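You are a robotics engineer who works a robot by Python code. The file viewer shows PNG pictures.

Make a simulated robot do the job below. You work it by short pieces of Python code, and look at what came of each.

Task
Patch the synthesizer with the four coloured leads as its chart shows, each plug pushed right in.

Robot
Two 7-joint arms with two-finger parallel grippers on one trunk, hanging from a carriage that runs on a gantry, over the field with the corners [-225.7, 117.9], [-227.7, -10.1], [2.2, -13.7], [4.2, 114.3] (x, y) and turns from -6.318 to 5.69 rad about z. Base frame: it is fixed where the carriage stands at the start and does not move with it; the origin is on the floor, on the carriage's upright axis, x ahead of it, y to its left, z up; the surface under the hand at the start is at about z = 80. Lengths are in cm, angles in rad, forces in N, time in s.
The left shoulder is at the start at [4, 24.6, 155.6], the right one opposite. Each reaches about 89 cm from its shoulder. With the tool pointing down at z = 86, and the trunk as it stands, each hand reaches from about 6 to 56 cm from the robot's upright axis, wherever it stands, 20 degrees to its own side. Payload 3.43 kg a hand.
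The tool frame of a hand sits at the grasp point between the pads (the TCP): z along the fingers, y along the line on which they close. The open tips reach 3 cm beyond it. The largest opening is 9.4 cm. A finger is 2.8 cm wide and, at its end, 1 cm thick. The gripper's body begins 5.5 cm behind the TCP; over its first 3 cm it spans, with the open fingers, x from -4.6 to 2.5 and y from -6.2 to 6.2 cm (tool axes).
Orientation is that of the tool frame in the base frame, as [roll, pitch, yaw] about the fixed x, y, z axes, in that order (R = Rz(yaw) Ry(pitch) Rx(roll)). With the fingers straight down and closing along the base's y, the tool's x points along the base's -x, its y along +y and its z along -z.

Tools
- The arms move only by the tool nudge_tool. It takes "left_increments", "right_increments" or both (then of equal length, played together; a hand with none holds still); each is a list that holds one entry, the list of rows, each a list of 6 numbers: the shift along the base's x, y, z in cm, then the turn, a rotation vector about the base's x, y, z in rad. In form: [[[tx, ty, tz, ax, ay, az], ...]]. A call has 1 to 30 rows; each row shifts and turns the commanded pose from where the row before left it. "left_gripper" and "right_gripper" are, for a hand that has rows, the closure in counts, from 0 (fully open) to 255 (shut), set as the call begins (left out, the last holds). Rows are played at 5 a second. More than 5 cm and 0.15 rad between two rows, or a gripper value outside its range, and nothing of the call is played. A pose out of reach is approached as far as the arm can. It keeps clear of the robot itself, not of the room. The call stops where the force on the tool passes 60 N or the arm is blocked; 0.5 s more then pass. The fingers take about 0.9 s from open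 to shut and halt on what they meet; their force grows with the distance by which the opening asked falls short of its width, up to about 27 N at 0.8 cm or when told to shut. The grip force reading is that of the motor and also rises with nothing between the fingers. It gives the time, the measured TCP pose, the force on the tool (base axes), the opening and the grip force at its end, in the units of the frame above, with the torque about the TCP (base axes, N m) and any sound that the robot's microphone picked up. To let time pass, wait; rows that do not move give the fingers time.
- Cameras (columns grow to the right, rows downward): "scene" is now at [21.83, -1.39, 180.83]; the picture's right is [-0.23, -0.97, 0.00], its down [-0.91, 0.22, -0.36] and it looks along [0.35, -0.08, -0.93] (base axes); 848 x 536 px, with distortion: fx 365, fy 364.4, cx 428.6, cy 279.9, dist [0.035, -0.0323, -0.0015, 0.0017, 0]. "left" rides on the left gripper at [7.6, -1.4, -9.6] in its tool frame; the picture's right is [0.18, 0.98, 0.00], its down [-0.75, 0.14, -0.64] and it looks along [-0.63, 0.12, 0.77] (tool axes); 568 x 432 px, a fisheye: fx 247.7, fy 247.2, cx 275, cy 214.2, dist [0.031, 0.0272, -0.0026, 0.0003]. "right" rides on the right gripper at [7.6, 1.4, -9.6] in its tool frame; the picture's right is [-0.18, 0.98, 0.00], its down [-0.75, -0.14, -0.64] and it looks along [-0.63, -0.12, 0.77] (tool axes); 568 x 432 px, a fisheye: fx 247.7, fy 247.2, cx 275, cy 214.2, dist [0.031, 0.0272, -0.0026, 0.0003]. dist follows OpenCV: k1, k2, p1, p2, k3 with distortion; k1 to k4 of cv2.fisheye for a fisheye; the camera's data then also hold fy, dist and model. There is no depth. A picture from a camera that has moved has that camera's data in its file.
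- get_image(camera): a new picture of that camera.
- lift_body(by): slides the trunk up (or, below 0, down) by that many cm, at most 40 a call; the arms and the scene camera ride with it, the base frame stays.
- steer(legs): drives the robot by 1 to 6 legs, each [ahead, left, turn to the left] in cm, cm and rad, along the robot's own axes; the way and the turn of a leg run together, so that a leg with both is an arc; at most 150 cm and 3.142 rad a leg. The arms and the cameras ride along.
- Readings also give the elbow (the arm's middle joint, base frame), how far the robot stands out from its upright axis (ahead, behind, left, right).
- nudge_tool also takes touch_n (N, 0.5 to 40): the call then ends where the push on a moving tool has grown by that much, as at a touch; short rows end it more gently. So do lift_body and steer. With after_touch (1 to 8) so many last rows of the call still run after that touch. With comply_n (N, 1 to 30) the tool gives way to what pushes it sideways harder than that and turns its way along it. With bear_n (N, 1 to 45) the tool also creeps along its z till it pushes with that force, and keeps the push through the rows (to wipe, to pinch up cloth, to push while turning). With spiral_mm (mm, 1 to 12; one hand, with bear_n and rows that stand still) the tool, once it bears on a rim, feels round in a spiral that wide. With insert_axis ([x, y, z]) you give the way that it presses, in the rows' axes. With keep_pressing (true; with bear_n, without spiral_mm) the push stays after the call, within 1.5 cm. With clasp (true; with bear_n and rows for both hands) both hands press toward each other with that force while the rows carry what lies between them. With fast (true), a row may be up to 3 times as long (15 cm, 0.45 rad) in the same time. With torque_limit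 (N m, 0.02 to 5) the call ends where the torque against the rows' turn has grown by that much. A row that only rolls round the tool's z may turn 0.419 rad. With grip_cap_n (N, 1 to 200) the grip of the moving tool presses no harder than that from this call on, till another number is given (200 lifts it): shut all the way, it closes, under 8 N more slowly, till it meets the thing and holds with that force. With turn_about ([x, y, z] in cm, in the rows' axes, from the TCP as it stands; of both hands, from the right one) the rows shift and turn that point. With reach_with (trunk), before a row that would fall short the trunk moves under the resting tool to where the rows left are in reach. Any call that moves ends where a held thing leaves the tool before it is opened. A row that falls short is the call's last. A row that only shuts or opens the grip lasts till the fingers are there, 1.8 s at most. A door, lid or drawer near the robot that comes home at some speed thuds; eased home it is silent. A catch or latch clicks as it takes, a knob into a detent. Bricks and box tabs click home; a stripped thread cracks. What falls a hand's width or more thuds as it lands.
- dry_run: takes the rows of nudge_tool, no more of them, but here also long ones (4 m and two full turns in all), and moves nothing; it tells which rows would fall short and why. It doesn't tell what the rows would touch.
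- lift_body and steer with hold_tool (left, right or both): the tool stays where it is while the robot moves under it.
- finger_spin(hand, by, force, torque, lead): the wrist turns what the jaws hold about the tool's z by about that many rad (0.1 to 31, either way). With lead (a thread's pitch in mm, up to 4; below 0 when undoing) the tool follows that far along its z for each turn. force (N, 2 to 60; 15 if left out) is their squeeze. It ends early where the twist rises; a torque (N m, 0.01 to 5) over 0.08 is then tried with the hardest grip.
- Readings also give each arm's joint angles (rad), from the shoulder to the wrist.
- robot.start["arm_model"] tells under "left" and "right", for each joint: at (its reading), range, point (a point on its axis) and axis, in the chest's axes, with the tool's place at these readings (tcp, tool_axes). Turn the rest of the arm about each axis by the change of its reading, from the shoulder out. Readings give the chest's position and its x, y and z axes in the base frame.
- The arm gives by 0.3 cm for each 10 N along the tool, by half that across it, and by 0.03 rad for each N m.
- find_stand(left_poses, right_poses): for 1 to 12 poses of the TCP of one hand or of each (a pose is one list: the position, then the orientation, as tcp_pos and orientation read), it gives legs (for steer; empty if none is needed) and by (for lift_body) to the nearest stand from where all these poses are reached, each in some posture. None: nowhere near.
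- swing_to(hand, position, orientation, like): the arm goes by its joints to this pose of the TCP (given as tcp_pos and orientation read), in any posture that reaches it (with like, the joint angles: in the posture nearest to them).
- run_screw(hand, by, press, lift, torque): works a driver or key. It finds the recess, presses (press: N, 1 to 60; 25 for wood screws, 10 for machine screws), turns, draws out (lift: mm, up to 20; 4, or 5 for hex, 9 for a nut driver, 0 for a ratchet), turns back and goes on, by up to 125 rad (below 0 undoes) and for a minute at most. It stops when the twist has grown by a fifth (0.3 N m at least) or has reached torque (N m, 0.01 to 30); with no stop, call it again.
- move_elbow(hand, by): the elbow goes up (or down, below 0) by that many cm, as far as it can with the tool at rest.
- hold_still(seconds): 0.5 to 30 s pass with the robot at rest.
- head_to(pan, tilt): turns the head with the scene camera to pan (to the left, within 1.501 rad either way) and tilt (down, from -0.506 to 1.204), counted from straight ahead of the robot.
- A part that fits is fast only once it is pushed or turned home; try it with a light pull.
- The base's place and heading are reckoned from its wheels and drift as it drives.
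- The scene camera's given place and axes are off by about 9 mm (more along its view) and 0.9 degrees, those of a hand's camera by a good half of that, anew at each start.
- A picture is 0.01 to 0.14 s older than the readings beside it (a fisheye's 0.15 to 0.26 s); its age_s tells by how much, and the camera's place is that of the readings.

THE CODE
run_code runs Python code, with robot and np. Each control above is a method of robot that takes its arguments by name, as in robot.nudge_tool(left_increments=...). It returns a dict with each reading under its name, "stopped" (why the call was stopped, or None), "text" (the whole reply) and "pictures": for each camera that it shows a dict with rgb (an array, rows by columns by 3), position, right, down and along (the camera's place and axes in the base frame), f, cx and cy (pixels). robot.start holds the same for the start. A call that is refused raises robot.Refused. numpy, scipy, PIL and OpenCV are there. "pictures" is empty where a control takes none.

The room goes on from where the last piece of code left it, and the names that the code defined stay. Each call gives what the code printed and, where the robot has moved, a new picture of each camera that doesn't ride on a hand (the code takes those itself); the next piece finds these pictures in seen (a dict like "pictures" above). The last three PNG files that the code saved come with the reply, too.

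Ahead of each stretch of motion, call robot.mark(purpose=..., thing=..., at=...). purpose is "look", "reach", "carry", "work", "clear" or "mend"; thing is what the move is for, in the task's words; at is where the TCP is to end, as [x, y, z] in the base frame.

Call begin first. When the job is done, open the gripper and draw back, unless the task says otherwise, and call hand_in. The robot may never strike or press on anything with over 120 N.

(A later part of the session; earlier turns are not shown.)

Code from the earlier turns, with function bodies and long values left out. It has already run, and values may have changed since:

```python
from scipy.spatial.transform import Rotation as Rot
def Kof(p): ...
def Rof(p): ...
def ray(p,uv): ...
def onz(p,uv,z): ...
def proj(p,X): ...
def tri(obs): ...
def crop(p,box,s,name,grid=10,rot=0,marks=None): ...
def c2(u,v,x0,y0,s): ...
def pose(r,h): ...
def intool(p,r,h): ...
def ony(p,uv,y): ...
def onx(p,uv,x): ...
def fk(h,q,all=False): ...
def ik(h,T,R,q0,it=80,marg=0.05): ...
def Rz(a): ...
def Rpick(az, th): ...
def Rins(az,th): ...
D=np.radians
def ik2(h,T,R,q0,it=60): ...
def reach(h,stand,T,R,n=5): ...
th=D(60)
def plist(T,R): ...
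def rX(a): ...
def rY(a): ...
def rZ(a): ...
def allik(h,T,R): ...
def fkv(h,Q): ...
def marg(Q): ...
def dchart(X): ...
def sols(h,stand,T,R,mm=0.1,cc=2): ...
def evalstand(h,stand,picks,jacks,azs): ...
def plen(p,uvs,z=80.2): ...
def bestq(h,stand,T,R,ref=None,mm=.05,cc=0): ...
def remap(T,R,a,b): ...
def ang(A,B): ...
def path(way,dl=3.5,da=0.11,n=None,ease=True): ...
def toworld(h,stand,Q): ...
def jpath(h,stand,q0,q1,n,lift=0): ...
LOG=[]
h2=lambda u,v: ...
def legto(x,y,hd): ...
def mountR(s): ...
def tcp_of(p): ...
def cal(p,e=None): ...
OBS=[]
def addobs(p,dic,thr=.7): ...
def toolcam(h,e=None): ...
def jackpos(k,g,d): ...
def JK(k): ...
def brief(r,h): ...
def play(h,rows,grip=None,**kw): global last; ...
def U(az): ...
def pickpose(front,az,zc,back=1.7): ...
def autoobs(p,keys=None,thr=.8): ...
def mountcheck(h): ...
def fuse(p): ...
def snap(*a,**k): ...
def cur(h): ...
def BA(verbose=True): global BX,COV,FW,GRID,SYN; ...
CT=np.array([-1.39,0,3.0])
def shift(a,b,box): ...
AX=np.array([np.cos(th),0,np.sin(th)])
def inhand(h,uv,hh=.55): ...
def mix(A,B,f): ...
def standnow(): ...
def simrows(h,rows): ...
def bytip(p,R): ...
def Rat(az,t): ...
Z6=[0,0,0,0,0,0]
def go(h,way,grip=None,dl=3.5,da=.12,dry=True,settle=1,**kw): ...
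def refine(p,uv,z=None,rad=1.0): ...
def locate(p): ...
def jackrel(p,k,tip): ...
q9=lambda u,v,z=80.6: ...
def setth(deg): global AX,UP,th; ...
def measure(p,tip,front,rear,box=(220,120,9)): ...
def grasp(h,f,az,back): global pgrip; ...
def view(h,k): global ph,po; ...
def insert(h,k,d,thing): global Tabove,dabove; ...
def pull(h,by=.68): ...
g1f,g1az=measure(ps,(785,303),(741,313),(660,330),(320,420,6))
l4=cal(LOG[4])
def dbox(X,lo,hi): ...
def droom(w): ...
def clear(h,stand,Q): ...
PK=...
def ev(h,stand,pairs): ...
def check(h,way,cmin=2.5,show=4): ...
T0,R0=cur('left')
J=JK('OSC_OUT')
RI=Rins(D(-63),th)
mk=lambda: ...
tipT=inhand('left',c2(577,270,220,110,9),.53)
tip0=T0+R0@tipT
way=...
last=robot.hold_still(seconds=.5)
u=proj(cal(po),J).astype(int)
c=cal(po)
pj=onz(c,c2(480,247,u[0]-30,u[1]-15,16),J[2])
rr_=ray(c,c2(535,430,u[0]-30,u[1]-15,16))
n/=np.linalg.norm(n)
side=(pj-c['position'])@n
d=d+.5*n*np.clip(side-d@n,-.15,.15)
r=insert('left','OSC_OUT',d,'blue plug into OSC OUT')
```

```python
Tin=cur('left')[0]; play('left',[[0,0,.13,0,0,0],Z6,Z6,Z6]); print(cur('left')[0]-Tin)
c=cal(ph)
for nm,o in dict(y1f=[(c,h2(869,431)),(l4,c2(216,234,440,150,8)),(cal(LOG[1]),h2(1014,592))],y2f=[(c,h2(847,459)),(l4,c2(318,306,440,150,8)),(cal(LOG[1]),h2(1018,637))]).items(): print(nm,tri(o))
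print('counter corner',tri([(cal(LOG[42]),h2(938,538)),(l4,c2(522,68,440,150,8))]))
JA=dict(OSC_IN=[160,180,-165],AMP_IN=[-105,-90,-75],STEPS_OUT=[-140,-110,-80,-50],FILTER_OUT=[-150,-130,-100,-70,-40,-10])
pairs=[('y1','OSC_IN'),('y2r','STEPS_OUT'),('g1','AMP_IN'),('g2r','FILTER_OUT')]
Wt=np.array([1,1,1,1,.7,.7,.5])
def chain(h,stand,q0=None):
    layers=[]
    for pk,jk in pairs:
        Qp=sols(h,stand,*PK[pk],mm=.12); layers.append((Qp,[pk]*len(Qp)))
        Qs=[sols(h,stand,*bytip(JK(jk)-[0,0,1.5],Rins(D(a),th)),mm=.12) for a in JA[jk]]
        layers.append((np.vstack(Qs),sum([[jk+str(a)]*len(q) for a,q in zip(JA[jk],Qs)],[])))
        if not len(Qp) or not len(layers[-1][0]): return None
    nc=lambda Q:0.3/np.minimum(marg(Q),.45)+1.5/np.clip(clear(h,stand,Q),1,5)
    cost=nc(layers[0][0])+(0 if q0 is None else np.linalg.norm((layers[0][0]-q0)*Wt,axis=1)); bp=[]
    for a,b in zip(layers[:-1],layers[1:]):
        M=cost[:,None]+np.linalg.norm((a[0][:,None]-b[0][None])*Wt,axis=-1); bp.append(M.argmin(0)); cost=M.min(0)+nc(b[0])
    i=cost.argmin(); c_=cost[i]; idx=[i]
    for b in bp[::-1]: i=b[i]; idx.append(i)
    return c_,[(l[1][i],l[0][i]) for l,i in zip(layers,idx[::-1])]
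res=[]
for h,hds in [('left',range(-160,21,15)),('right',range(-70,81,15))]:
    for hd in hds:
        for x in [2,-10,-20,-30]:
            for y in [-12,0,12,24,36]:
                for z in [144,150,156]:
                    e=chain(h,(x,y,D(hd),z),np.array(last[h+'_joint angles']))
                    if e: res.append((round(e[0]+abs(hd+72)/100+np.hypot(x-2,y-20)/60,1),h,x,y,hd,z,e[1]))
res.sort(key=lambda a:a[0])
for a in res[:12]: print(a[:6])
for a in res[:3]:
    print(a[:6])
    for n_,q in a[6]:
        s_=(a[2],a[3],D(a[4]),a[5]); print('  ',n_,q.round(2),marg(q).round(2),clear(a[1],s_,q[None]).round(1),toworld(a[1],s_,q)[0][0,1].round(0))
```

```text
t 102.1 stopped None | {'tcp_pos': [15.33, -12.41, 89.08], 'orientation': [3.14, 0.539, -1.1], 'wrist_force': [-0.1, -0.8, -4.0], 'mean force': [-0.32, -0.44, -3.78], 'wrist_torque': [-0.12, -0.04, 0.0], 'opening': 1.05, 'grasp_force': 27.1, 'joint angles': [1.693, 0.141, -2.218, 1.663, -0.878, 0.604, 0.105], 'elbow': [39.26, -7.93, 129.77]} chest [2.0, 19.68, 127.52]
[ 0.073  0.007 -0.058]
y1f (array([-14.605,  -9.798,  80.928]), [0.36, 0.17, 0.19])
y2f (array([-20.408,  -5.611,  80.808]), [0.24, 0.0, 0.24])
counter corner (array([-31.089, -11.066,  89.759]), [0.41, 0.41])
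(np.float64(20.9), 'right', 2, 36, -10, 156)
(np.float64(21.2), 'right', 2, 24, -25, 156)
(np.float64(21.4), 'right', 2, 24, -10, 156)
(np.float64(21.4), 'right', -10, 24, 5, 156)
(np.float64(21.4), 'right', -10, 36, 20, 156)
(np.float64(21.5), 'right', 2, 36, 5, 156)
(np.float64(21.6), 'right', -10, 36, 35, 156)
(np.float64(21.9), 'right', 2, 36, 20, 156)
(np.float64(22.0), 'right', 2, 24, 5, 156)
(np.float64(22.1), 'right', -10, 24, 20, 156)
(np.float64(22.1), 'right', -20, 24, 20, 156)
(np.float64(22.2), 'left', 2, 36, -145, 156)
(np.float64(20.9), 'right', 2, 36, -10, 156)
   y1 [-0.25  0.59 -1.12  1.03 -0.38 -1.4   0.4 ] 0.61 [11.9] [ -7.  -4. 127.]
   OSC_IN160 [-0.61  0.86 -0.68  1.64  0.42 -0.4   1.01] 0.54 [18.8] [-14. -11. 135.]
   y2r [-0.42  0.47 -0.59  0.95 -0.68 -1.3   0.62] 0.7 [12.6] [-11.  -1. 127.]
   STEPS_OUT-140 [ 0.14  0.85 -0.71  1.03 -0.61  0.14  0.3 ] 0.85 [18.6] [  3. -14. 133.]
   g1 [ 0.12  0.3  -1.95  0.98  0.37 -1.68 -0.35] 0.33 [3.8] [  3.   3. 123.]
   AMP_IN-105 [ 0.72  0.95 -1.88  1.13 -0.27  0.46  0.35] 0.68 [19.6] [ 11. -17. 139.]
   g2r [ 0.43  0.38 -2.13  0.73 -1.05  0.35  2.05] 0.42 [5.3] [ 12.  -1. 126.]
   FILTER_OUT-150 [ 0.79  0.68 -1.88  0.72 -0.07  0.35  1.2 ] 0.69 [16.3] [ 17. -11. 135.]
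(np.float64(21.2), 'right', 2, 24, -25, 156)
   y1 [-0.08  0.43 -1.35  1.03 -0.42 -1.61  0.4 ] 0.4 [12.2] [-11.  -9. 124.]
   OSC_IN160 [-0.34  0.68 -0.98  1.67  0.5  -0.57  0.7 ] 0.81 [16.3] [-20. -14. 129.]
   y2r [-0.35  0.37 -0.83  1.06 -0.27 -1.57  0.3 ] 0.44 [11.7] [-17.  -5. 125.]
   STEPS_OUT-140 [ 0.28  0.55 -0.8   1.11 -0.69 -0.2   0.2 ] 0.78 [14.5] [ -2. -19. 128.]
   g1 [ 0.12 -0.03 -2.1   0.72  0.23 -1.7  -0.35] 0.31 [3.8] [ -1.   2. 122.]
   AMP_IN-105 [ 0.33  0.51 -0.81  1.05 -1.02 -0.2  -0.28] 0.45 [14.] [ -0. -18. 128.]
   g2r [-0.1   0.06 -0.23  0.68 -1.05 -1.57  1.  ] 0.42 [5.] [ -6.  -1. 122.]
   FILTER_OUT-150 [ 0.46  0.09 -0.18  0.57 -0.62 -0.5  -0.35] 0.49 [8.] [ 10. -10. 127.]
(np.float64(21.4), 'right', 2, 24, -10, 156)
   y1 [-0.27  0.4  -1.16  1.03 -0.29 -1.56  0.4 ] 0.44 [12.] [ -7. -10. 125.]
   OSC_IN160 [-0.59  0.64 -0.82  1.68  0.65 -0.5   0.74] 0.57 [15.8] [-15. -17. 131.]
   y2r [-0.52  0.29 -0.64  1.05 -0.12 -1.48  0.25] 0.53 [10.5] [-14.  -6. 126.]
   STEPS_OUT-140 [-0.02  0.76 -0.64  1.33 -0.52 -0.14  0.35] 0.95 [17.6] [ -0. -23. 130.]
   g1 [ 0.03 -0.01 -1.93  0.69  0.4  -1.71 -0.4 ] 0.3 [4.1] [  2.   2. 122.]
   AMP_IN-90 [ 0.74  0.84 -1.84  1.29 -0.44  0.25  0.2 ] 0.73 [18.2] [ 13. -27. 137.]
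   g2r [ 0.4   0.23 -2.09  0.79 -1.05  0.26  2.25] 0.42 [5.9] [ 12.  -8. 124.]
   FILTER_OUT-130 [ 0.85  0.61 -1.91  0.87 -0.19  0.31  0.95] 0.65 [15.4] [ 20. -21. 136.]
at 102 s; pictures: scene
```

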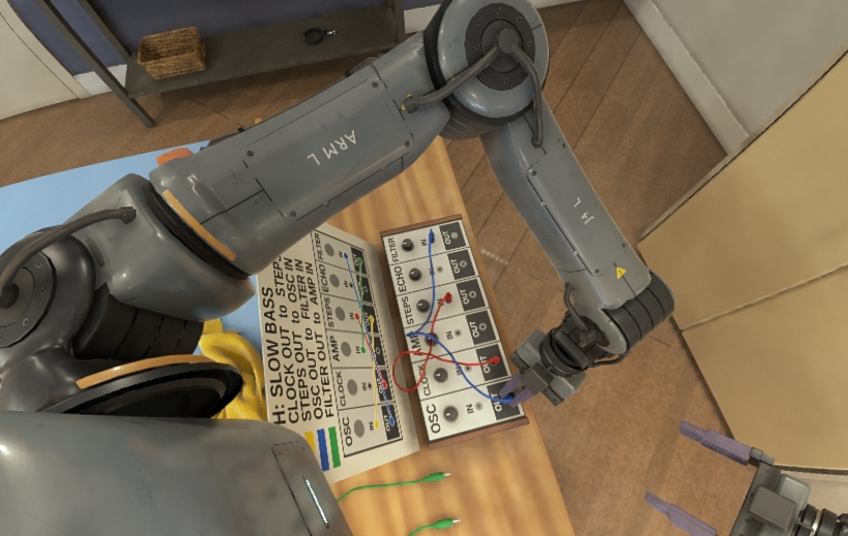

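```python
def droom(w):
    pot=np.hypot(np.maximum(np.hypot(w[...,0]+54,w[...,1]-8)-14,0),np.maximum(w[...,2]-115,0))
    return np.min([dchart(w),dbox(w,[-30,-17,0],[92,28,80]),dbox(w,[9.7,-13.5,0],[52,4.5,86]),dbox(w,[-30,25,0],[92,28.5,84]),dbox(w,[-300,-12,0],[-30.5,100,93.5]),pot],0)
res=[]
for hd in range(-150,-9,15):
    for sx in [-8,-2,4]:
        for sy in [0,6,12,18,24]:
            x,y=np.array([sx,sy])-Rz(D(hd))[:2,:2]@[4,24.62]
            if x>2.3 or y<-12.5: continue
            for z in [152,156,159]:
                e=chain('left',(x,y,D(hd),z),np.array(last['left_joint angles']))
                if e: res.append((round(e[0],1),'left',round(x),round(y),hd,z,e[1]))
res.sort(key=lambda a:a[0])
for a in res[:15]: print(a[:6])
for a in res[:2]+[a for a in res if -95<a[4]<-50][:2]+[a for a in res if a[4]>-50][:1]:
    print(a[:6])
    for n_,q in a[6]:
        s_=(a[2],a[3],D(a[4]),a[5]); print('  ',n_,q.round(2),marg(q).round(2),clear(a[1],s_,q[None]).round(1),toworld(a[1],s_,q)[0][0,1].round(0))
print(chain('right',(2,36,D(-10),156),np.array(last['right_joint angles']))[0])
```

```text
(np.float64(20.8), 'left', -5, 41, -150, 156)
(np.float64(21.3), 'left', -5, 35, -150, 156)
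(np.float64(21.3), 'left', -5, 35, -150, 159)
(np.float64(21.4), 'left', -5, 41, -150, 152)
(np.float64(21.4), 'left', -5, 47, -150, 152)
(np.float64(21.4), 'left', -11, 38, -135, 156)
(np.float64(21.6), 'left', -11, 32, -135, 156)
(np.float64(21.7), 'left', -11, 38, -135, 152)
(np.float64(21.8), 'left', -11, 35, -150, 156)
(np.float64(21.8), 'left', -23, 26, -135, 152)
(np.float64(21.8), 'left', -11, 32, -135, 159)
(np.float64(21.9), 'left', -11, 41, -150, 152)
(np.float64(21.9), 'left', -5, 29, -150, 159)
(np.float64(21.9), 'left', -17, 32, -135, 152)
(np.float64(21.9), 'left', -6, -11, -15, 156)
(np.float64(20.8), 'left', -5, 41, -150, 156)
   y1 [ 0.3   0.48 -2.11  0.77  0.91 -0.88 -1.2 ] 0.45 [5.7] [  4.   2. 126.]
   OSC_IN-165 [ 0.68  1.01 -2.03  1.34 -0.83 -0.15 -1.43] 0.54 [20.2] [  7. -12. 139.]
   y2r [ 0.21  0.48 -1.83  0.7   0.95 -0.23 -1.65] 0.51 [5.8] [  5.   4. 125.]
   STEPS_OUT-140 [ 0.31  1.09 -2.03  0.85 -0.44  0.43 -1.35] 0.53 [20.4] [ 15.  -9. 138.]
   g1 [ 0.22  0.37 -1.92  0.99 -0.65 -1.58  0.55] 0.43 [4.9] [  3.   6. 124.]
   AMP_IN-105 [ 0.24  1.14 -1.9   0.93 -0.32  0.63 -0.8 ] 0.66 [20.8] [ 16.  -9. 139.]
   g2r [-0.    0.58 -1.71  0.62  0.99  0.46 -1.95] 0.48 [4.8] [ 12.   4. 126.]
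   FILTER_OUT-150 [-0.06  0.93 -2.09  0.43 -0.06  0.58 -1.3 ] 0.39 [19.4] [ 19.  -3. 134.]
(np.float64(21.3), 'left', -5, 35, -150, 156)
   y1 [ 0.25  0.4  -2.12  0.79  1.03 -0.95 -1.32] 0.43 [5.4] [  4.  -1. 124.]
   OSC_IN-165 [ 0.57  1.01 -1.92  1.46 -0.86 -0.29 -1.35] 0.61 [20.2] [  9. -17. 138.]
   y2r [ 0.13  0.43 -1.75  0.78  1.   -0.25 -1.81] 0.47 [5.6] [  6.  -0. 124.]
   STEPS_OUT-140 [ 0.21  1.16 -1.89  1.09 -0.45  0.23 -1.35] 0.68 [20.9] [ 17. -15. 140.]
   g1 [ 0.14  0.28 -1.87  0.95 -0.6  -1.66  0.5 ] 0.35 [4.6] [  4.   4. 123.]
   AMP_IN-105 [-0.02  1.19 -1.54  1.13 -0.43  0.43 -0.9 ] 1.02 [21.2] [ 19. -15. 141.]
   g2r [-0.19  0.62 -1.31  0.91  0.67  0.53 -2.4 ] 0.6 [5.7] [ 16.  -1. 127.]
   FILTER_OUT-150 [-0.25  1.06 -1.51  0.76 -0.36  0.27 -1.7 ] 0.73 [20.1] [ 22. -10. 137.]
(np.float64(22.4), 'left', -25, -3, -60, 156)
   y1 [-0.45  0.27 -0.4   1.01 -0.62  0.36  2.55] 0.45 [5.1] [ -1.  20. 125.]
   OSC_IN160 [-0.6   0.38 -0.47  1.64  0.66 -0.67  0.8 ] 0.56 [11.] [  0.  25. 128.]
   y2r [-0.32  0.3  -0.57  0.92 -0.88  0.16  2.3 ] 0.59 [5.8] [  2.  17. 124.]
   STEPS_OUT-140 [ 0.13  0.56 -0.53  1.12 -0.4  -1.26  2.55] 0.45 [15.] [ 16.   8. 127.]
   g1 [-0.58  0.19  0.27  0.74 -0.81  0.7   2.55] 0.45 [2.1] [ -3.  23. 127.]
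   AMP_IN-105 [-0.02  0.35 -0.16  1.18 -0.1  -1.53  2.55] 0.45 [12.1] [  9.   9. 124.]
   g2r [ 0.17  0.49 -1.34  0.73 -1.04  0.42  2.25] 0.42 [6.3] [ 13.   7. 125.]
   FILTER_OUT-150 [ 0.52  0.62 -0.93  0.61 -0.52 -0.8   2.55] 0.45 [15.5] [ 22.   1. 132.]
(np.float64(22.4), 'left', -19, 3, -60, 156)
   y1 [-0.4   0.14 -0.47  0.98 -0.52  0.27  2.55] 0.45 [4.7] [  2.  23. 124.]
   OSC_IN160 [-0.52  0.15 -0.51  1.58  0.82 -0.63  0.55] 0.55 [8.3] [  0.  26. 125.]
   y2r [-0.27  0.15 -0.58  0.87 -0.81  0.05  2.3 ] 0.55 [5.1] [  4.  19. 123.]
   STEPS_OUT-140 [ 0.2   0.44 -0.62  1.11 -0.31 -1.37  2.55] 0.45 [13.] [ 20.  11. 126.]
   g1 [-0.63  0.04  0.25  0.91 -0.7   0.58  2.55] 0.44 [3.3] [ -3.  28. 127.]
   AMP_IN-105 [ 0.05  0.27 -0.31  1.16  0.   -1.6   2.6 ] 0.4 [10.6] [ 13.  12. 123.]
   g2r [ 0.19  0.37 -1.28  0.74 -1.04  0.3   2.34] 0.43 [6.2] [ 16.  11. 124.]
   FILTER_OUT-150 [ 0.49  0.53 -0.85  0.72 -0.5  -0.99  2.55] 0.45 [14.3] [ 26.   6. 130.]
(np.float64(21.9), 'left', -6, -11, -15, 156)
   y1 [-0.19  0.38 -1.24  0.98 -0.52  0.27  2.55] 0.45 [4.8] [  2.  22. 124.]
   OSC_IN160 [-0.25  0.48 -1.31  1.58  0.84 -0.65  0.58] 0.63 [10.5] [  1.  26. 125.]
   y2r [-0.09  0.29 -1.37  0.87 -0.81  0.05  2.3 ] 0.65 [5.2] [  4.  19. 123.]
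   STEPS_OUT-140 [ 0.45  0.17 -1.4   1.11 -0.31 -1.37  2.55] 0.45 [8.1] [ 20.  11. 126.]
   g1 [-0.45  0.45 -0.44  0.91 -0.7   0.58  2.55] 0.45 [3.3] [ -3.  28. 127.]
   AMP_IN-105 [ 0.22  0.16 -1.11  1.16  0.   -1.6   2.6 ] 0.4 [7.9] [ 13.  12. 123.]
   g2r [ 0.37  0.14 -2.    0.72 -1.07  0.26  2.3 ] 0.39 [6.] [ 15.  11. 124.]
   FILTER_OUT-150 [ 0.7   0.08 -1.53  0.72 -0.5  -0.99  2.55] 0.45 [7.2] [ 25.   6. 130.]
20.05969407681553
at 102 s; pictures: none, as the robot has not moved
```

```python
setth(48); PK['g2r']=pickpose([-4,8],D(155),80,2.2); setth(56)
y1f=np.array([-14.7,-9.8,80.6]); y1az=D(-125)
PK['g1']=pickpose(g1f,D(-86),80,2.05); PK['y1']=pickpose(y1f,y1az,80,2.05); PK['y2r']=pickpose([-24,-4],D(-160),80,2.05)
res=[]
for hd in range(-40,11,10):
    for x in [2.5,-3]:
        for y in [24,28,32,36,40]:
            for z in [150,153,156,159]:
                e=chain('right',(x,y,D(hd),z),np.array(last['right_joint angles']))
                if e: res.append((round(e[0],1),'right',x,y,hd,z,e[1]))
res.sort(key=lambda a:a[0])
for a in res[:12]: print(a[:6])
for a in res[:2]+[a for a in res if a[2:6]==(2.5,36,-20,156)]:
    print(a[:6]); s_=(a[2],a[3],D(a[4]),a[5])
    for n_,q in a[6]: print('  ',n_,q.round(2),marg(q).round(2),clear(a[1],s_,q[None]).round(1),toworld(a[1],s_,q)[0][0,1].round(0))
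    for h in ['left','right']: print(h,toworld(h,s_,np.array(last[h+'_joint angles']))[0][0].round(0).tolist())
```

```text
(np.float64(19.6), 'right', 2.5, 28, -20, 159)
(np.float64(19.6), 'right', 2.5, 32, -10, 159)
(np.float64(19.6), 'right', 2.5, 40, -10, 156)
(np.float64(19.6), 'right', -3, 32, 0, 159)
(np.float64(19.7), 'right', 2.5, 36, -10, 159)
(np.float64(19.7), 'right', 2.5, 36, 0, 159)
(np.float64(19.7), 'right', 2.5, 40, 0, 156)
(np.float64(19.7), 'right', -3, 36, 10, 159)
(np.float64(19.7), 'right', -3, 40, 10, 156)
(np.float64(19.8), 'right', 2.5, 28, -10, 159)
(np.float64(19.8), 'right', 2.5, 36, -10, 156)
(np.float64(19.8), 'right', 2.5, 32, 0, 159)
(np.float64(19.6), 'right', 2.5, 28, -20, 159)
   y1 [-0.1   0.42 -1.34  0.89 -0.27 -1.43  0.3 ] 0.58 [12.2] [ -8.  -6. 127.]
   OSC_IN160 [-0.4   0.68 -0.92  1.52  0.52 -0.39  0.8 ] 0.76 [16.3] [-17. -12. 133.]
   y2r [-0.33  0.37 -0.73  0.86 -0.44 -1.32  0.45] 0.69 [11.8] [-14.  -3. 128.]
   STEPS_OUT-140 [ 0.27  0.59 -0.8   0.92 -0.62  0.05  0.15] 0.84 [15.2] [  1. -16. 131.]
   g1 [ 0.06 -0.01 -1.94  0.57  0.32 -1.53 -0.4 ] 0.39 [3.2] [ -0.   6. 125.]
   AMP_IN-105 [ 0.7   0.67 -1.81  0.99 -0.41  0.41  0.25] 0.76 [16.] [  8. -20. 137.]
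   g2r [ 0.45  0.24 -1.99  0.69 -1.    0.23  2.2 ] 0.46 [9.2] [  9.  -6. 128.]
   FILTER_OUT-150 [ 0.77  0.32 -1.95  0.47 -0.05  0.37  1.2 ] 0.44 [11.2] [ 16. -11. 134.]
left [[15.0, 50.0, 159.0], [47.0, 40.0, 161.0], [45.0, 17.0, 145.0], [45.0, 17.0, 137.0], [36.0, 19.0, 121.0]]
right [[-2.0, 3.0, 159.0], [9.0, -26.0, 145.0], [37.0, -22.0, 149.0], [38.0, -18.0, 142.0], [38.0, -3.0, 131.0]]
(np.float64(19.6), 'right', 2.5, 32, -10, 159)
   y1 [-0.21  0.46 -1.19  0.88 -0.27 -1.34  0.35] 0.67 [12.3] [ -6.  -4. 128.]
   OSC_IN160 [-0.53  0.73 -0.83  1.5   0.57 -0.34  0.95] 0.62 [17.1] [-13. -12. 135.]
   y2r [-0.37  0.39 -0.67  0.77 -0.59 -1.15  0.63] 0.73 [12.2] [ -9.  -2. 128.]
   STEPS_OUT-140 [ 0.11  0.76 -0.72  0.97 -0.54  0.18  0.25] 0.93 [17.5] [  4. -15. 133.]
   g1 [ 0.01  0.11 -1.8   0.66  0.51 -1.53 -0.5 ] 0.48 [4.] [  2.   7. 125.]
   AMP_IN-105 [ 0.55  0.86 -1.68  1.02 -0.33  0.47  0.25] 0.88 [18.4] [ 10. -18. 138.]
   g2r [ 0.35  0.43 -1.79  0.78 -0.97  0.19  2.15] 0.5 [9.5] [ 10.  -6. 129.]
   FILTER_OUT-150 [ 0.65  0.6  -1.67  0.63 -0.09  0.34  1.05] 0.6 [14.9] [ 17. -12. 135.]
left [[11.0, 56.0, 159.0], [44.0, 52.0, 161.0], [46.0, 29.0, 145.0], [47.0, 28.0, 137.0], [37.0, 29.0, 121.0]]
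right [[2.0, 7.0, 159.0], [18.0, -20.0, 145.0], [45.0, -11.0, 149.0], [45.0, -7.0, 142.0], [43.0, 8.0, 131.0]]
(np.float64(20.2), 'right', 2.5, 36, -20, 156)
   y1 [-0.1   0.63 -1.27  1.08 -0.41 -1.41  0.35] 0.6 [12.7] [-10.  -4. 127.]
   OSC_IN160 [-0.27  0.94 -1.06  1.6   0.46 -0.42  1.05] 0.88 [19.5] [-15. -11. 134.]
   y2r [-0.16  0.56 -0.96  0.86 -1.   -1.1   1.  ] 0.46 [11.8] [-10.  -2. 126.]
   STEPS_OUT-140 [ 0.43  0.71 -0.99  0.84 -0.65  0.24  0.25] 0.81 [16.7] [  3. -12. 132.]
   g1 [ 0.19  0.29 -2.01  1.    0.46 -1.64 -0.5 ] 0.36 [3.8] [  0.   3. 123.]
   AMP_IN-105 [ 0.83  0.74 -1.98  0.94 -0.36  0.59  0.3 ] 0.59 [17.1] [  9. -14. 137.]
   g2r [ 0.57  0.44 -2.06  0.9  -0.99  0.27  2.2 ] 0.47 [9.7] [  9.  -5. 128.]
   FILTER_OUT-150 [ 0.8   0.35 -2.01  0.31 -0.02  0.57  1.25] 0.28 [11.7] [ 16.  -5. 132.]
left [[15.0, 58.0, 156.0], [47.0, 48.0, 158.0], [45.0, 25.0, 142.0], [45.0, 25.0, 134.0], [36.0, 27.0, 118.0]]
right [[-2.0, 11.0, 156.0], [9.0, -18.0, 142.0], [37.0, -14.0, 146.0], [38.0, -10.0, 139.0], [38.0, 5.0, 128.0]]
at 102 s; pictures: none, as the robot has not moved
```

```python
ST2=(2.5,32,D(-12),158); st=standnow(); TR,RR=cur('right'); q=np.array(last['right_joint angles'])
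for s_ in [st[:3]+(z,) for z in np.linspace(st[3],158,7)]+[tuple(np.array(st[:3]+(158,))*(1-u)+np.array(ST2)*u) for u in np.linspace(0,1,9)]:
    Rc=Rz(s_[2]); q,e=ik('right',Rc.T@(TR-[s_[0],s_[1],s_[3]]),Rc.T@RR,q,marg=.005); print(np.round(s_,2),q.round(2),round(e,3),clear('right',s_,q[None]).round(1))
def simway(h,s_,q,way,show=4):
    rows=path(way); T,R=way[0]; Rc=Rz(s_[2]); out=[]
    for r_ in rows:
        T=T+r_[:3]; R=Rot.from_rotvec(r_[3:]).as_matrix()@R
        q,e=ik(h,Rc.T@(T-[s_[0],s_[1],s_[3]]),Rc.T@R,q,marg=.02); out.append(np.r_[q,e,clear(h,s_,q[None]),toworld(h,s_,q)[0][0,1]])
    out=np.array(out); print(out[::show].round(2),out[-1].round(2),sep='\n'); return q
q=simway('right',ST2,q,[(TR,RR),pickpose(y1f,y1az,83,2.05)])
```

```text
[  2.    19.68  -1.25 127.52] [ 0.9   0.85 -0.87  1.62 -1.46  0.5   0.33] 0.0 [9.3]
[  2.    19.68  -1.25 132.6 ] [ 0.85  0.82 -0.93  1.53 -1.42  0.47  0.22] 0.0 [10.6]
[  2.    19.68  -1.25 137.68] [ 0.82  0.77 -0.99  1.41 -1.38  0.45  0.11] 0.0 [12.8]
[  2.    19.68  -1.25 142.76] [ 0.8   0.71 -1.06  1.26 -1.34  0.45 -0.01] 0.0 [15.5]
[  2.    19.68  -1.25 147.84] [ 0.8   0.63 -1.14  1.07 -1.31  0.48 -0.14] 0.001 [15.8]
[  2.    19.68  -1.25 152.92] [ 0.82  0.5  -1.26  0.79 -1.28  0.56 -0.29] 0.0 [14.1]
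[  2.    19.68  -1.25 158.  ] [ 0.89  0.27 -1.69  0.37 -1.14  0.95 -0.35] 0.0 [10.9]
[  2.    19.68  -1.25 158.  ] [ 0.89  0.27 -1.69  0.37 -1.14  0.95 -0.35] 0.0 [10.9]
[  2.06  21.22  -1.12 158.  ] [ 0.81  0.39 -1.41  0.33 -1.29  0.81 -0.53] 0.001 [12.4]
[  2.12  22.76  -0.99 158.  ] [ 0.75  0.46 -1.17  0.22 -1.43  0.7  -0.71] 0.001 [13.4]
[  2.19  24.3   -0.86 158.  ] [ 0.73  0.47 -1.37  0.04 -1.46  1.   -0.79] 0.004 [13.4]
[  2.25  25.84  -0.73 158.  ] [ 0.65  0.58 -1.37  0.04 -1.46  1.13 -0.82] 0.011 [14.7]
[  2.31  27.38  -0.6  158.  ] [ 0.54  0.67 -1.34  0.04 -1.46  1.26 -0.84] 0.008 [15.9]
[  2.38  28.92  -0.47 158.  ] [ 0.4   0.75 -1.3   0.05 -1.44  1.39 -0.85] 0.001 [17.1]
[  2.44  30.46  -0.34 158.  ] [ 0.22  0.82 -1.21  0.07 -1.32  1.52 -0.76] 0.0 [18.]
[  2.5   32.    -0.21 158.  ] [ 0.02  0.84 -1.08  0.05 -1.11  1.63 -0.6 ] 0.0 [18.3]
[[  0.02   0.84  -1.03   0.05  -1.21   1.55  -0.71   0.    18.38  -1.59 -16.35 133.51]
 [ -0.24   0.79   0.68   0.05  -1.42  -0.11  -1.26   0.15  19.31  -6.85 -17.12 135.53]
 [ -0.22   0.72   0.41   0.05  -1.16   0.02  -1.24   0.41  18.3   -6.15 -15.21 133.41]
 [ -0.11   0.57  -0.12   0.05  -0.69   0.06  -0.91   0.61  15.6   -2.41 -10.48 129.11]
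 [  0.04   0.03  -2.55   0.05  -0.87  -0.15   1.51   0.39   5.05   0.27   8.08 124.01]
 [  0.02  -0.06  -2.55   0.05  -1.12  -0.21   1.54   0.13   2.62   0.12  11.24 124.26]]
[  0.02  -0.06  -2.55   0.05  -1.12  -0.21   1.54   0.13   2.62   0.12  11.24 124.26]
at 102 s; pictures: none, as the robot has not moved
```

```python
TR2,RR2=np.array([-8,-20,97.]),Rat(-135,-25)
q=simway('right',st,np.array(last['right_joint angles']),[(TR,RR),(TR2,RR2)])
for s_ in [st[:3]+(z,) for z in np.linspace(st[3],158,7)]+[tuple(np.array(st[:3]+(158,))*(1-u)+np.array(ST2)*u) for u in np.linspace(0,1,9)]:
    Rc=Rz(s_[2]); q,e=ik('right',Rc.T@(TR2-[s_[0],s_[1],s_[3]]),Rc.T@RR2,q,marg=.005); print(np.round(s_,2),q.round(2),round(e,3),clear('right',s_,q[None]).round(1))
q=simway('right',ST2,q,[(TR2,RR2),pickpose(y1f,y1az,83,2.05)])
TL,RL=cur('left'); wl=[(TL,RL),(TL+[2,-4,3],RL),(TL+[5,-9,5],RL)]
rl=path(wl,n=8); rr=path([(TR,RR),(TR2,RR2)],n=8); print(np.abs(rr).max(0))
print(robot.dry_run(left_increments=[rl.tolist()],right_increments=[rr.tolist()])['text'])
print(legto(2.3,32,D(-12)))
```

```text
[[  0.91   0.88  -0.9    1.67  -1.45   0.48   0.35   0.     8.85 -37.31 -18.14 114.56]
 [  1.03   1.07  -1.1    2.09  -1.45   0.2    0.51   0.     6.91 -41.89 -16.52 119.02]]
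[  1.06   1.08  -1.14   2.14  -1.45   0.16   0.54   0.     6.96 -42.19 -16.46 119.64]
[  2.    19.68  -1.25 127.52] [ 1.06  1.08 -1.14  2.14 -1.45  0.16  0.54] 0.0 [7.]
[  2.    19.68  -1.25 132.6 ] [ 0.97  1.06 -1.2   2.06 -1.36  0.07  0.45] 0.0 [8.8]
[  2.    19.68  -1.25 137.68] [ 0.9   1.03 -1.25  1.96 -1.28 -0.    0.35] 0.0 [10.9]
[  2.    19.68  -1.25 142.76] [ 0.83  0.98 -1.3   1.85 -1.2  -0.05  0.25] 0.0 [13.2]
[  2.    19.68  -1.25 147.84] [ 0.77  0.93 -1.34  1.72 -1.11 -0.08  0.14] 0.0 [15.7]
[  2.    19.68  -1.25 152.92] [ 0.72  0.85 -1.38  1.56 -1.03 -0.08  0.04] 0.0 [18.4]
[  2.    19.68  -1.25 158.  ] [ 0.68  0.77 -1.42  1.38 -0.95 -0.05 -0.06] 0.0 [17.3]
[  2.    19.68  -1.25 158.  ] [ 0.68  0.77 -1.42  1.38 -0.95 -0.05 -0.06] 0.0 [17.3]
[  2.06  21.22  -1.12 158.  ] [ 0.61  0.9  -1.38  1.45 -0.87 -0.02 -0.02] 0.0 [19.]
[  2.12  22.76  -0.99 158.  ] [ 0.51  1.04 -1.35  1.5  -0.77  0.03  0.02] 0.0 [20.4]
[  2.19  24.3   -0.86 158.  ] [ 0.4   1.16 -1.32  1.54 -0.64  0.08  0.07] 0.0 [21.6]
[  2.25  25.84  -0.73 158.  ] [ 0.27  1.28 -1.32  1.57 -0.48  0.15  0.13] 0.0 [22.4]
[  2.31  27.38  -0.6  158.  ] [ 0.13  1.37 -1.34  1.58 -0.28  0.22  0.21] 0.0 [22.9]
[  2.38  28.92  -0.47 158.  ] [-0.02  1.42 -1.38  1.56 -0.04  0.28  0.32] 0.0 [23.1]
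[  2.44  30.46  -0.34 158.  ] [-0.17  1.43 -1.44  1.51  0.22  0.32  0.45] 0.0 [23.2]
[  2.5   32.    -0.21 158.  ] [-0.32  1.39 -1.5   1.42  0.49  0.35  0.6 ] 0.001 [23.]
[[ -0.31   1.4   -1.5    1.45   0.45   0.29   0.57   0.    23.03  -8.   -24.5  149.44]
 [ -0.24   1.34  -1.49   1.65   0.19  -0.32   0.45   0.    22.77  -7.63 -24.03 147.54]
 [ -0.18   1.11  -1.43   1.63  -0.15  -0.91   0.52   0.    21.07  -7.4  -20.61 140.26]
 [ -0.23   0.72  -1.21   1.29  -0.56  -1.36   0.64   0.    16.09  -7.84 -11.46 130.99]]
[ -0.22   0.58  -1.17   1.12  -0.58  -1.46   0.61   0.    12.95  -7.26  -7.75 128.61]
[1.192 1.117 0.398 0.055 0.061 0.019]
every row is in reach
[-8.605112017152024, 9.384745828839048, 1.0455604897606803]
at 102 s; pictures: scene
```

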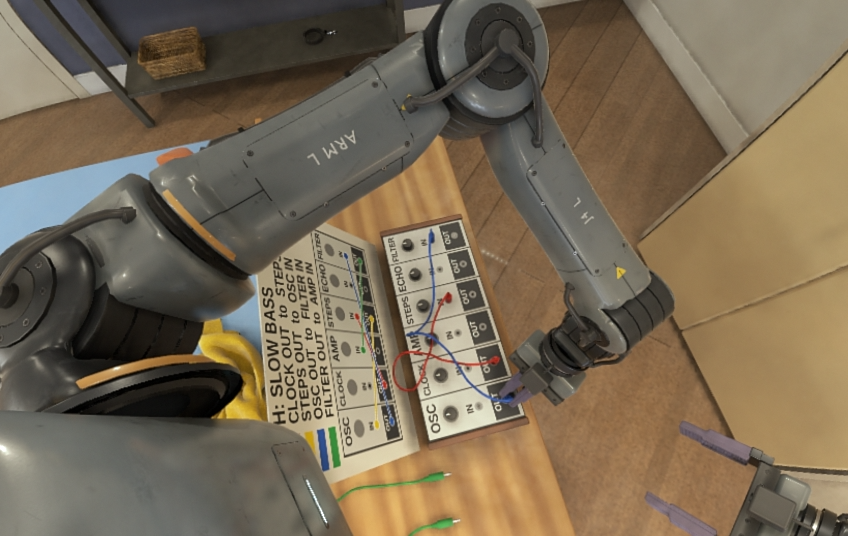

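```python
robot.mark(purpose='clear',thing='blue plug in OSC OUT',at=wl[-1][0].tolist())
play('left',[[0,0,-.1,0,0,0],Z6,Z6],grip=165)
last=robot.nudge_tool(left_increments=[rl.tolist()],right_increments=[rr.tolist()],right_gripper=165); brief(last,'left'); brief(last,'right')
robot.mark(purpose='reach',thing='yellow lead, first plug',at=TR2.tolist())
last=robot.lift_body(by=30.5,hold_tool='right'); brief(last,'left'); brief(last,'right')
```

```text
t 102.8 stopped None | {'tcp_pos': [15.35, -12.36, 89.32], 'orientation': [3.14, 0.539, -1.1], 'wrist_force': [0.3, -1.1, -0.3], 'mean force': [-0.08, -0.58, -1.41], 'wrist_torque': [0.03, -0.03, 0.01], 'opening': 3.35, 'grasp_force': 0.1, 'joint angles': [1.695, 0.143, -2.217, 1.667, -0.878, 0.604, 0.106], 'elbow': [39.6, -8.4, 130.13]} chest [2.0, 19.67, 127.54]
t 104.9 stopped None | {'tcp_pos': [20.16, -21.42, 94.36], 'orientation': [3.14, 0.541, -1.102], 'wrist_force': [0.6, 0.3, 0.1], 'wrist_torque': [0.01, 0.01, -0.01], 'opening': 3.35, 'grasp_force': 0.0, 'joint angles': [1.801, 0.051, -2.32, 1.351, -0.944, 0.913, -0.108], 'elbow': [36.54, -8.52, 133.33]} chest [2.0, 19.68, 127.5]
t 104.9 stopped None | {'tcp_pos': [-8.04, -19.89, 97.02], 'orientation': [3.139, 0.437, -2.36], 'wrist_force': [-0.6, 0.1, -0.2], 'wrist_torque': [-0.01, 0.0, 0.01], 'opening': 3.36, 'grasp_force': 0.0, 'joint angles': [1.276, 1.119, -1.415, 2.152, -1.319, 0.206, 0.56], 'elbow': [-42.63, -17.01, 123.06]} chest [2.0, 19.68, 127.5]
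t 109.9 stopped None | {'tcp_pos': [20.07, -21.5, 124.76], 'orientation': [3.139, 0.54, -1.101], 'wrist_force': [-0.3, -0.5, -0.2], 'wrist_torque': [0.02, -0.01, -0.03], 'opening': 3.35, 'grasp_force': 0.0, 'joint angles': [1.813, 0.051, -2.325, 1.36, -0.934, 0.92, -0.098], 'elbow': [36.37, -8.2, 163.81]} chest [2.07, 19.69, 157.75]
t 109.9 stopped None | {'tcp_pos': [-7.99, -19.81, 97.02], 'orientation': [3.138, 0.439, -2.36], 'wrist_force': [-0.1, -0.6, 0.0], 'wrist_torque': [0.0, 0.01, -0.01], 'opening': 3.36, 'grasp_force': 0.0, 'joint angles': [0.84, 0.778, -1.682, 1.424, -0.822, 0.037, 0.054], 'elbow': [-34.42, -16.89, 139.78]} chest [2.07, 19.69, 157.75]
at 110 s; pictures: scene
```

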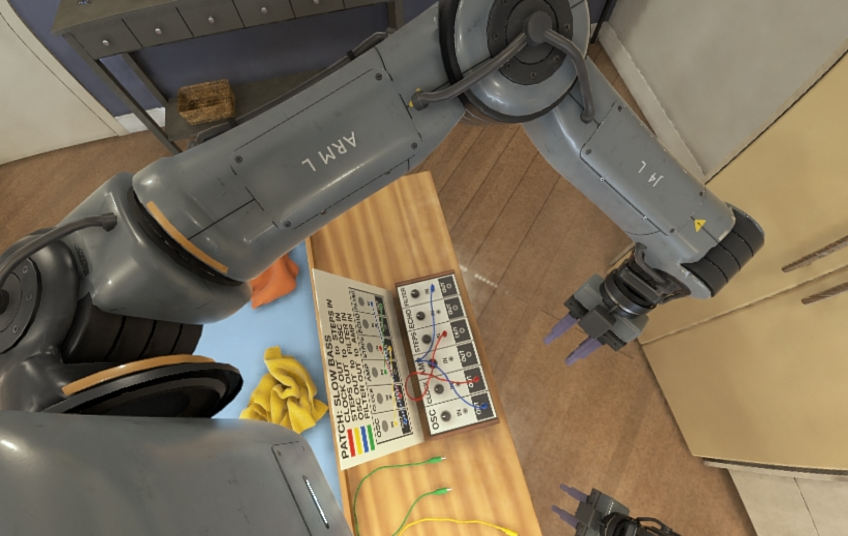

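```python
pr_old=snap('right')
leg=legto(-2.3,32,D(-7)); print(leg)
last=robot.steer(legs=[leg],hold_tool='right'); print(last['text']); STAND=2
robot.mark(purpose='look',thing='synthesizer and leads',at=last['right_tcp_pos'])
last=robot.head_to(pan=-1.3,tilt=1.204)
pr=snap('right','a.png'); pl=snap('left','b.png'); ps=snap('scene')
```

```text
[-12.00315239588344, 6.7448884446434185, 1.1328269523603969]
time_s: 121.2
left_tcp_pos: [43.34, 23.98, 124.76]
left_orientation: [3.141, 0.538, -0.091]
left_wrist_force: [0.3, 0.2, 0.6]
left_wrist_torque: [0.04, 0.02, 0.02]
left_opening: 3.35
left_grasp_force: 0.0
left_joint angles: [1.808, 0.051, -2.327, 1.356, -0.932, 0.916, -0.099]
left_elbow: [40.94, 44.59, 163.69]
right_tcp_pos: [-6.95, -20.18, 96.91]
right_orientation: [3.137, 0.435, -2.342]
right_wrist_force: [-0.2, 0.4, -0.1]
right_wrist_torque: [-0.01, -0.01, 0.0]
right_opening: 3.36
right_grasp_force: 0.1
right_joint angles: [0.063, 1.428, -1.742, 1.518, 0.333, 0.283, 0.562]
right_elbow: [-11.45, -26.65, 149.79]
trunk travel left (down, up): [-73.3, 4.8]
robot x, y, heading: [-1.16, 30.42, -0.245]
stands out: [60.4, 9.4, 32.0, 63.6]
chest position: [-1.15, 30.5, 158.05]
chest axes: [[0.9703, -0.242, 0.0], [0.242, 0.9703, 0.0], [0.0, 0.0, 1.0]]
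head pan, tilt: [1.0, 1.201]
stops so far: 1
stopped in leg 1: the robot was blocked (the scanner: something stands in the base's way); the commanded pose is now the measured one
at 124 s; pictures: scene, a.png, b.png
```

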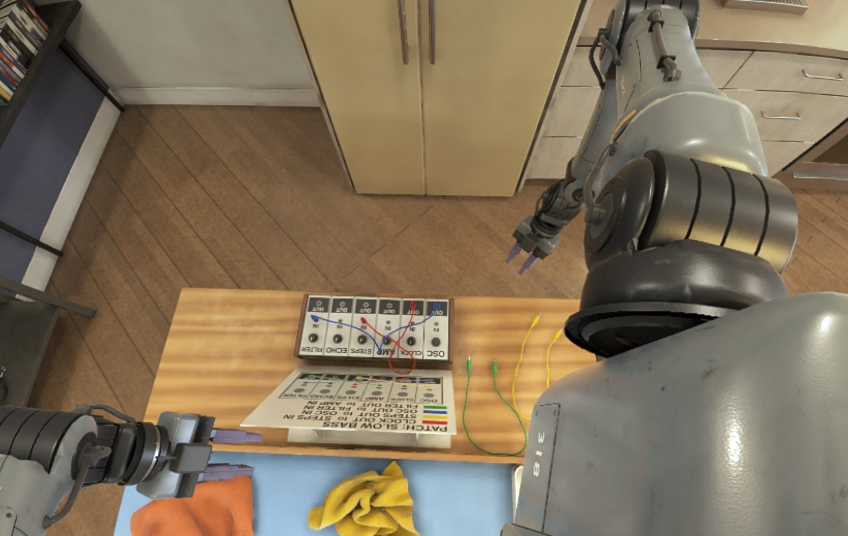

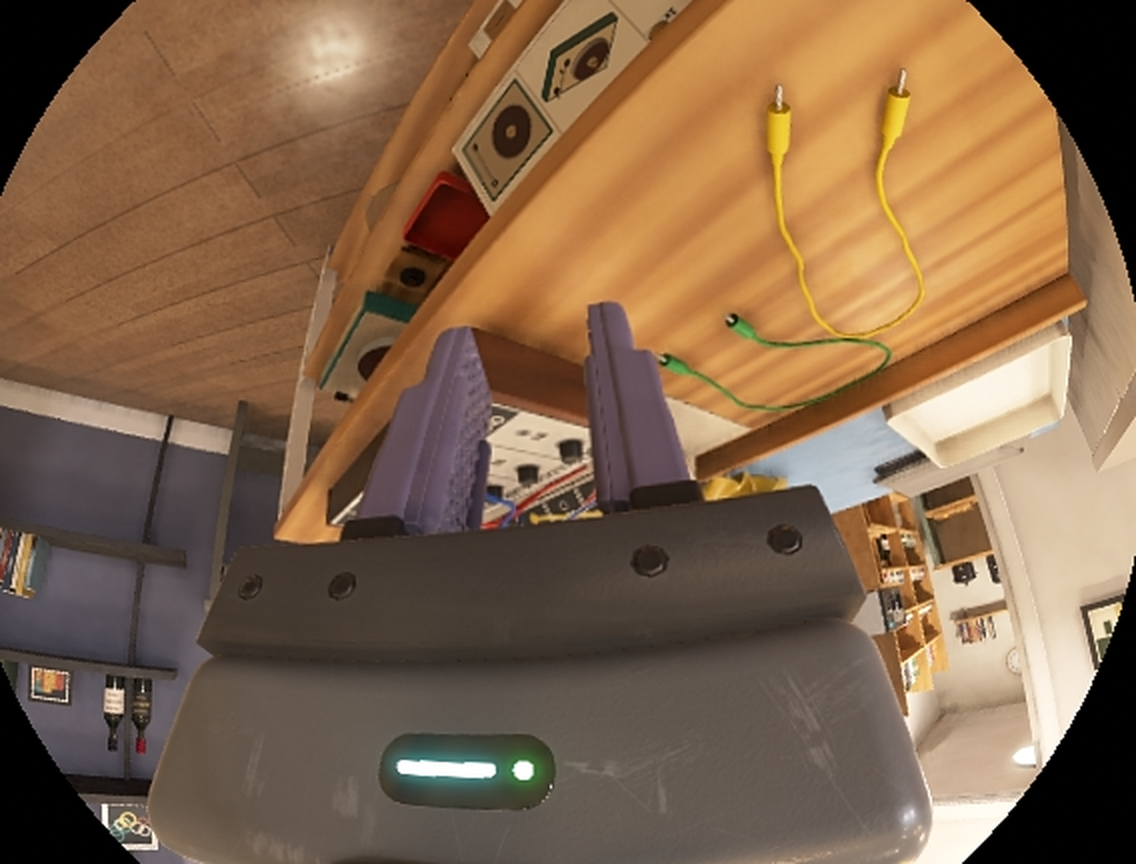

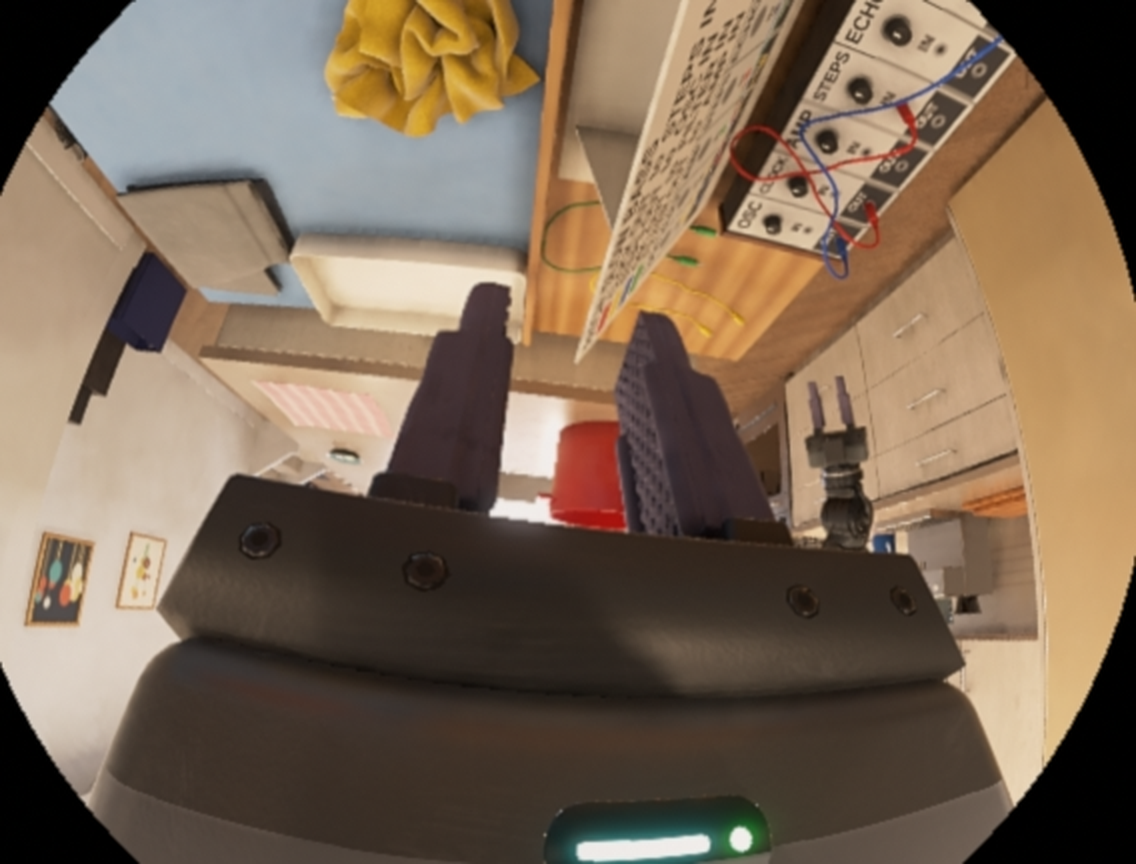

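```python
addobs(pl,{k:h2(*v) for k,v in dict(ECHO_IN=(940,49),ECHO_OUT=(979,70),STEPS_OUT=(938,122),AMP_OUT=(902,167),OSC_IN=(808,230)).items()})
autoobs(ps,['FILTER_OUT','ECHO_OUT','STEPS_OUT','AMP_OUT','AMP_IN','OSC_IN','ECHO_IN'])
addobs(pr,{'OSC_IN':h2(522,433),'CLOCK_IN':h2(487,459)} and {'OSC_IN':h2(522,433)})
crop(pr,(200,130,330,250),8,'a.png'); crop(pr,(365,20,475,110),10,'b.png'); crop(ps,(285,280,575,470),4,'c.png',marks=[o[2] for o in OBS if o[0] is ps])
```

```text
48 ECHO_IN [469.8  24.4] [0.3 0.4] 0.99  | 48 ECHO_OUT [489.1  34.6] [0.1 0.1] 0.94  | 48 STEPS_OUT [468.7  60.2] [ 0.2 -0.3] 0.89  | 48 AMP_OUT [450.3  82.6] [-0.2 -0.4] 0.91  | 48 OSC_IN [403.5 114.7] [-0.   0.2] 0.99  | 
49 FILTER_OUT [318.4 303. ] [1.4 0.9] 0.95  | 49 ECHO_OUT [341.9 303.7] [1.3 0.8] 0.96  | 49 STEPS_OUT [365.6 304.4] [1.4 0.7] 0.96  | 49 AMP_OUT [389.1 305.2] [1.3 0.7] 0.93  | 49 AMP_IN [387.8 321.9] [1.4 0.7] 0.98  | 49 OSC_IN [435.9 323.5] [1.1 0.6] 0.97  | 49 ECHO_IN [339.7 321.4] [1.3 1.8] 0.53 X | 
47 OSC_IN [261.2 216.1] [0.7 0.1] 0.96  |
at 124 s; pictures: a.png, b.png, c.png
```

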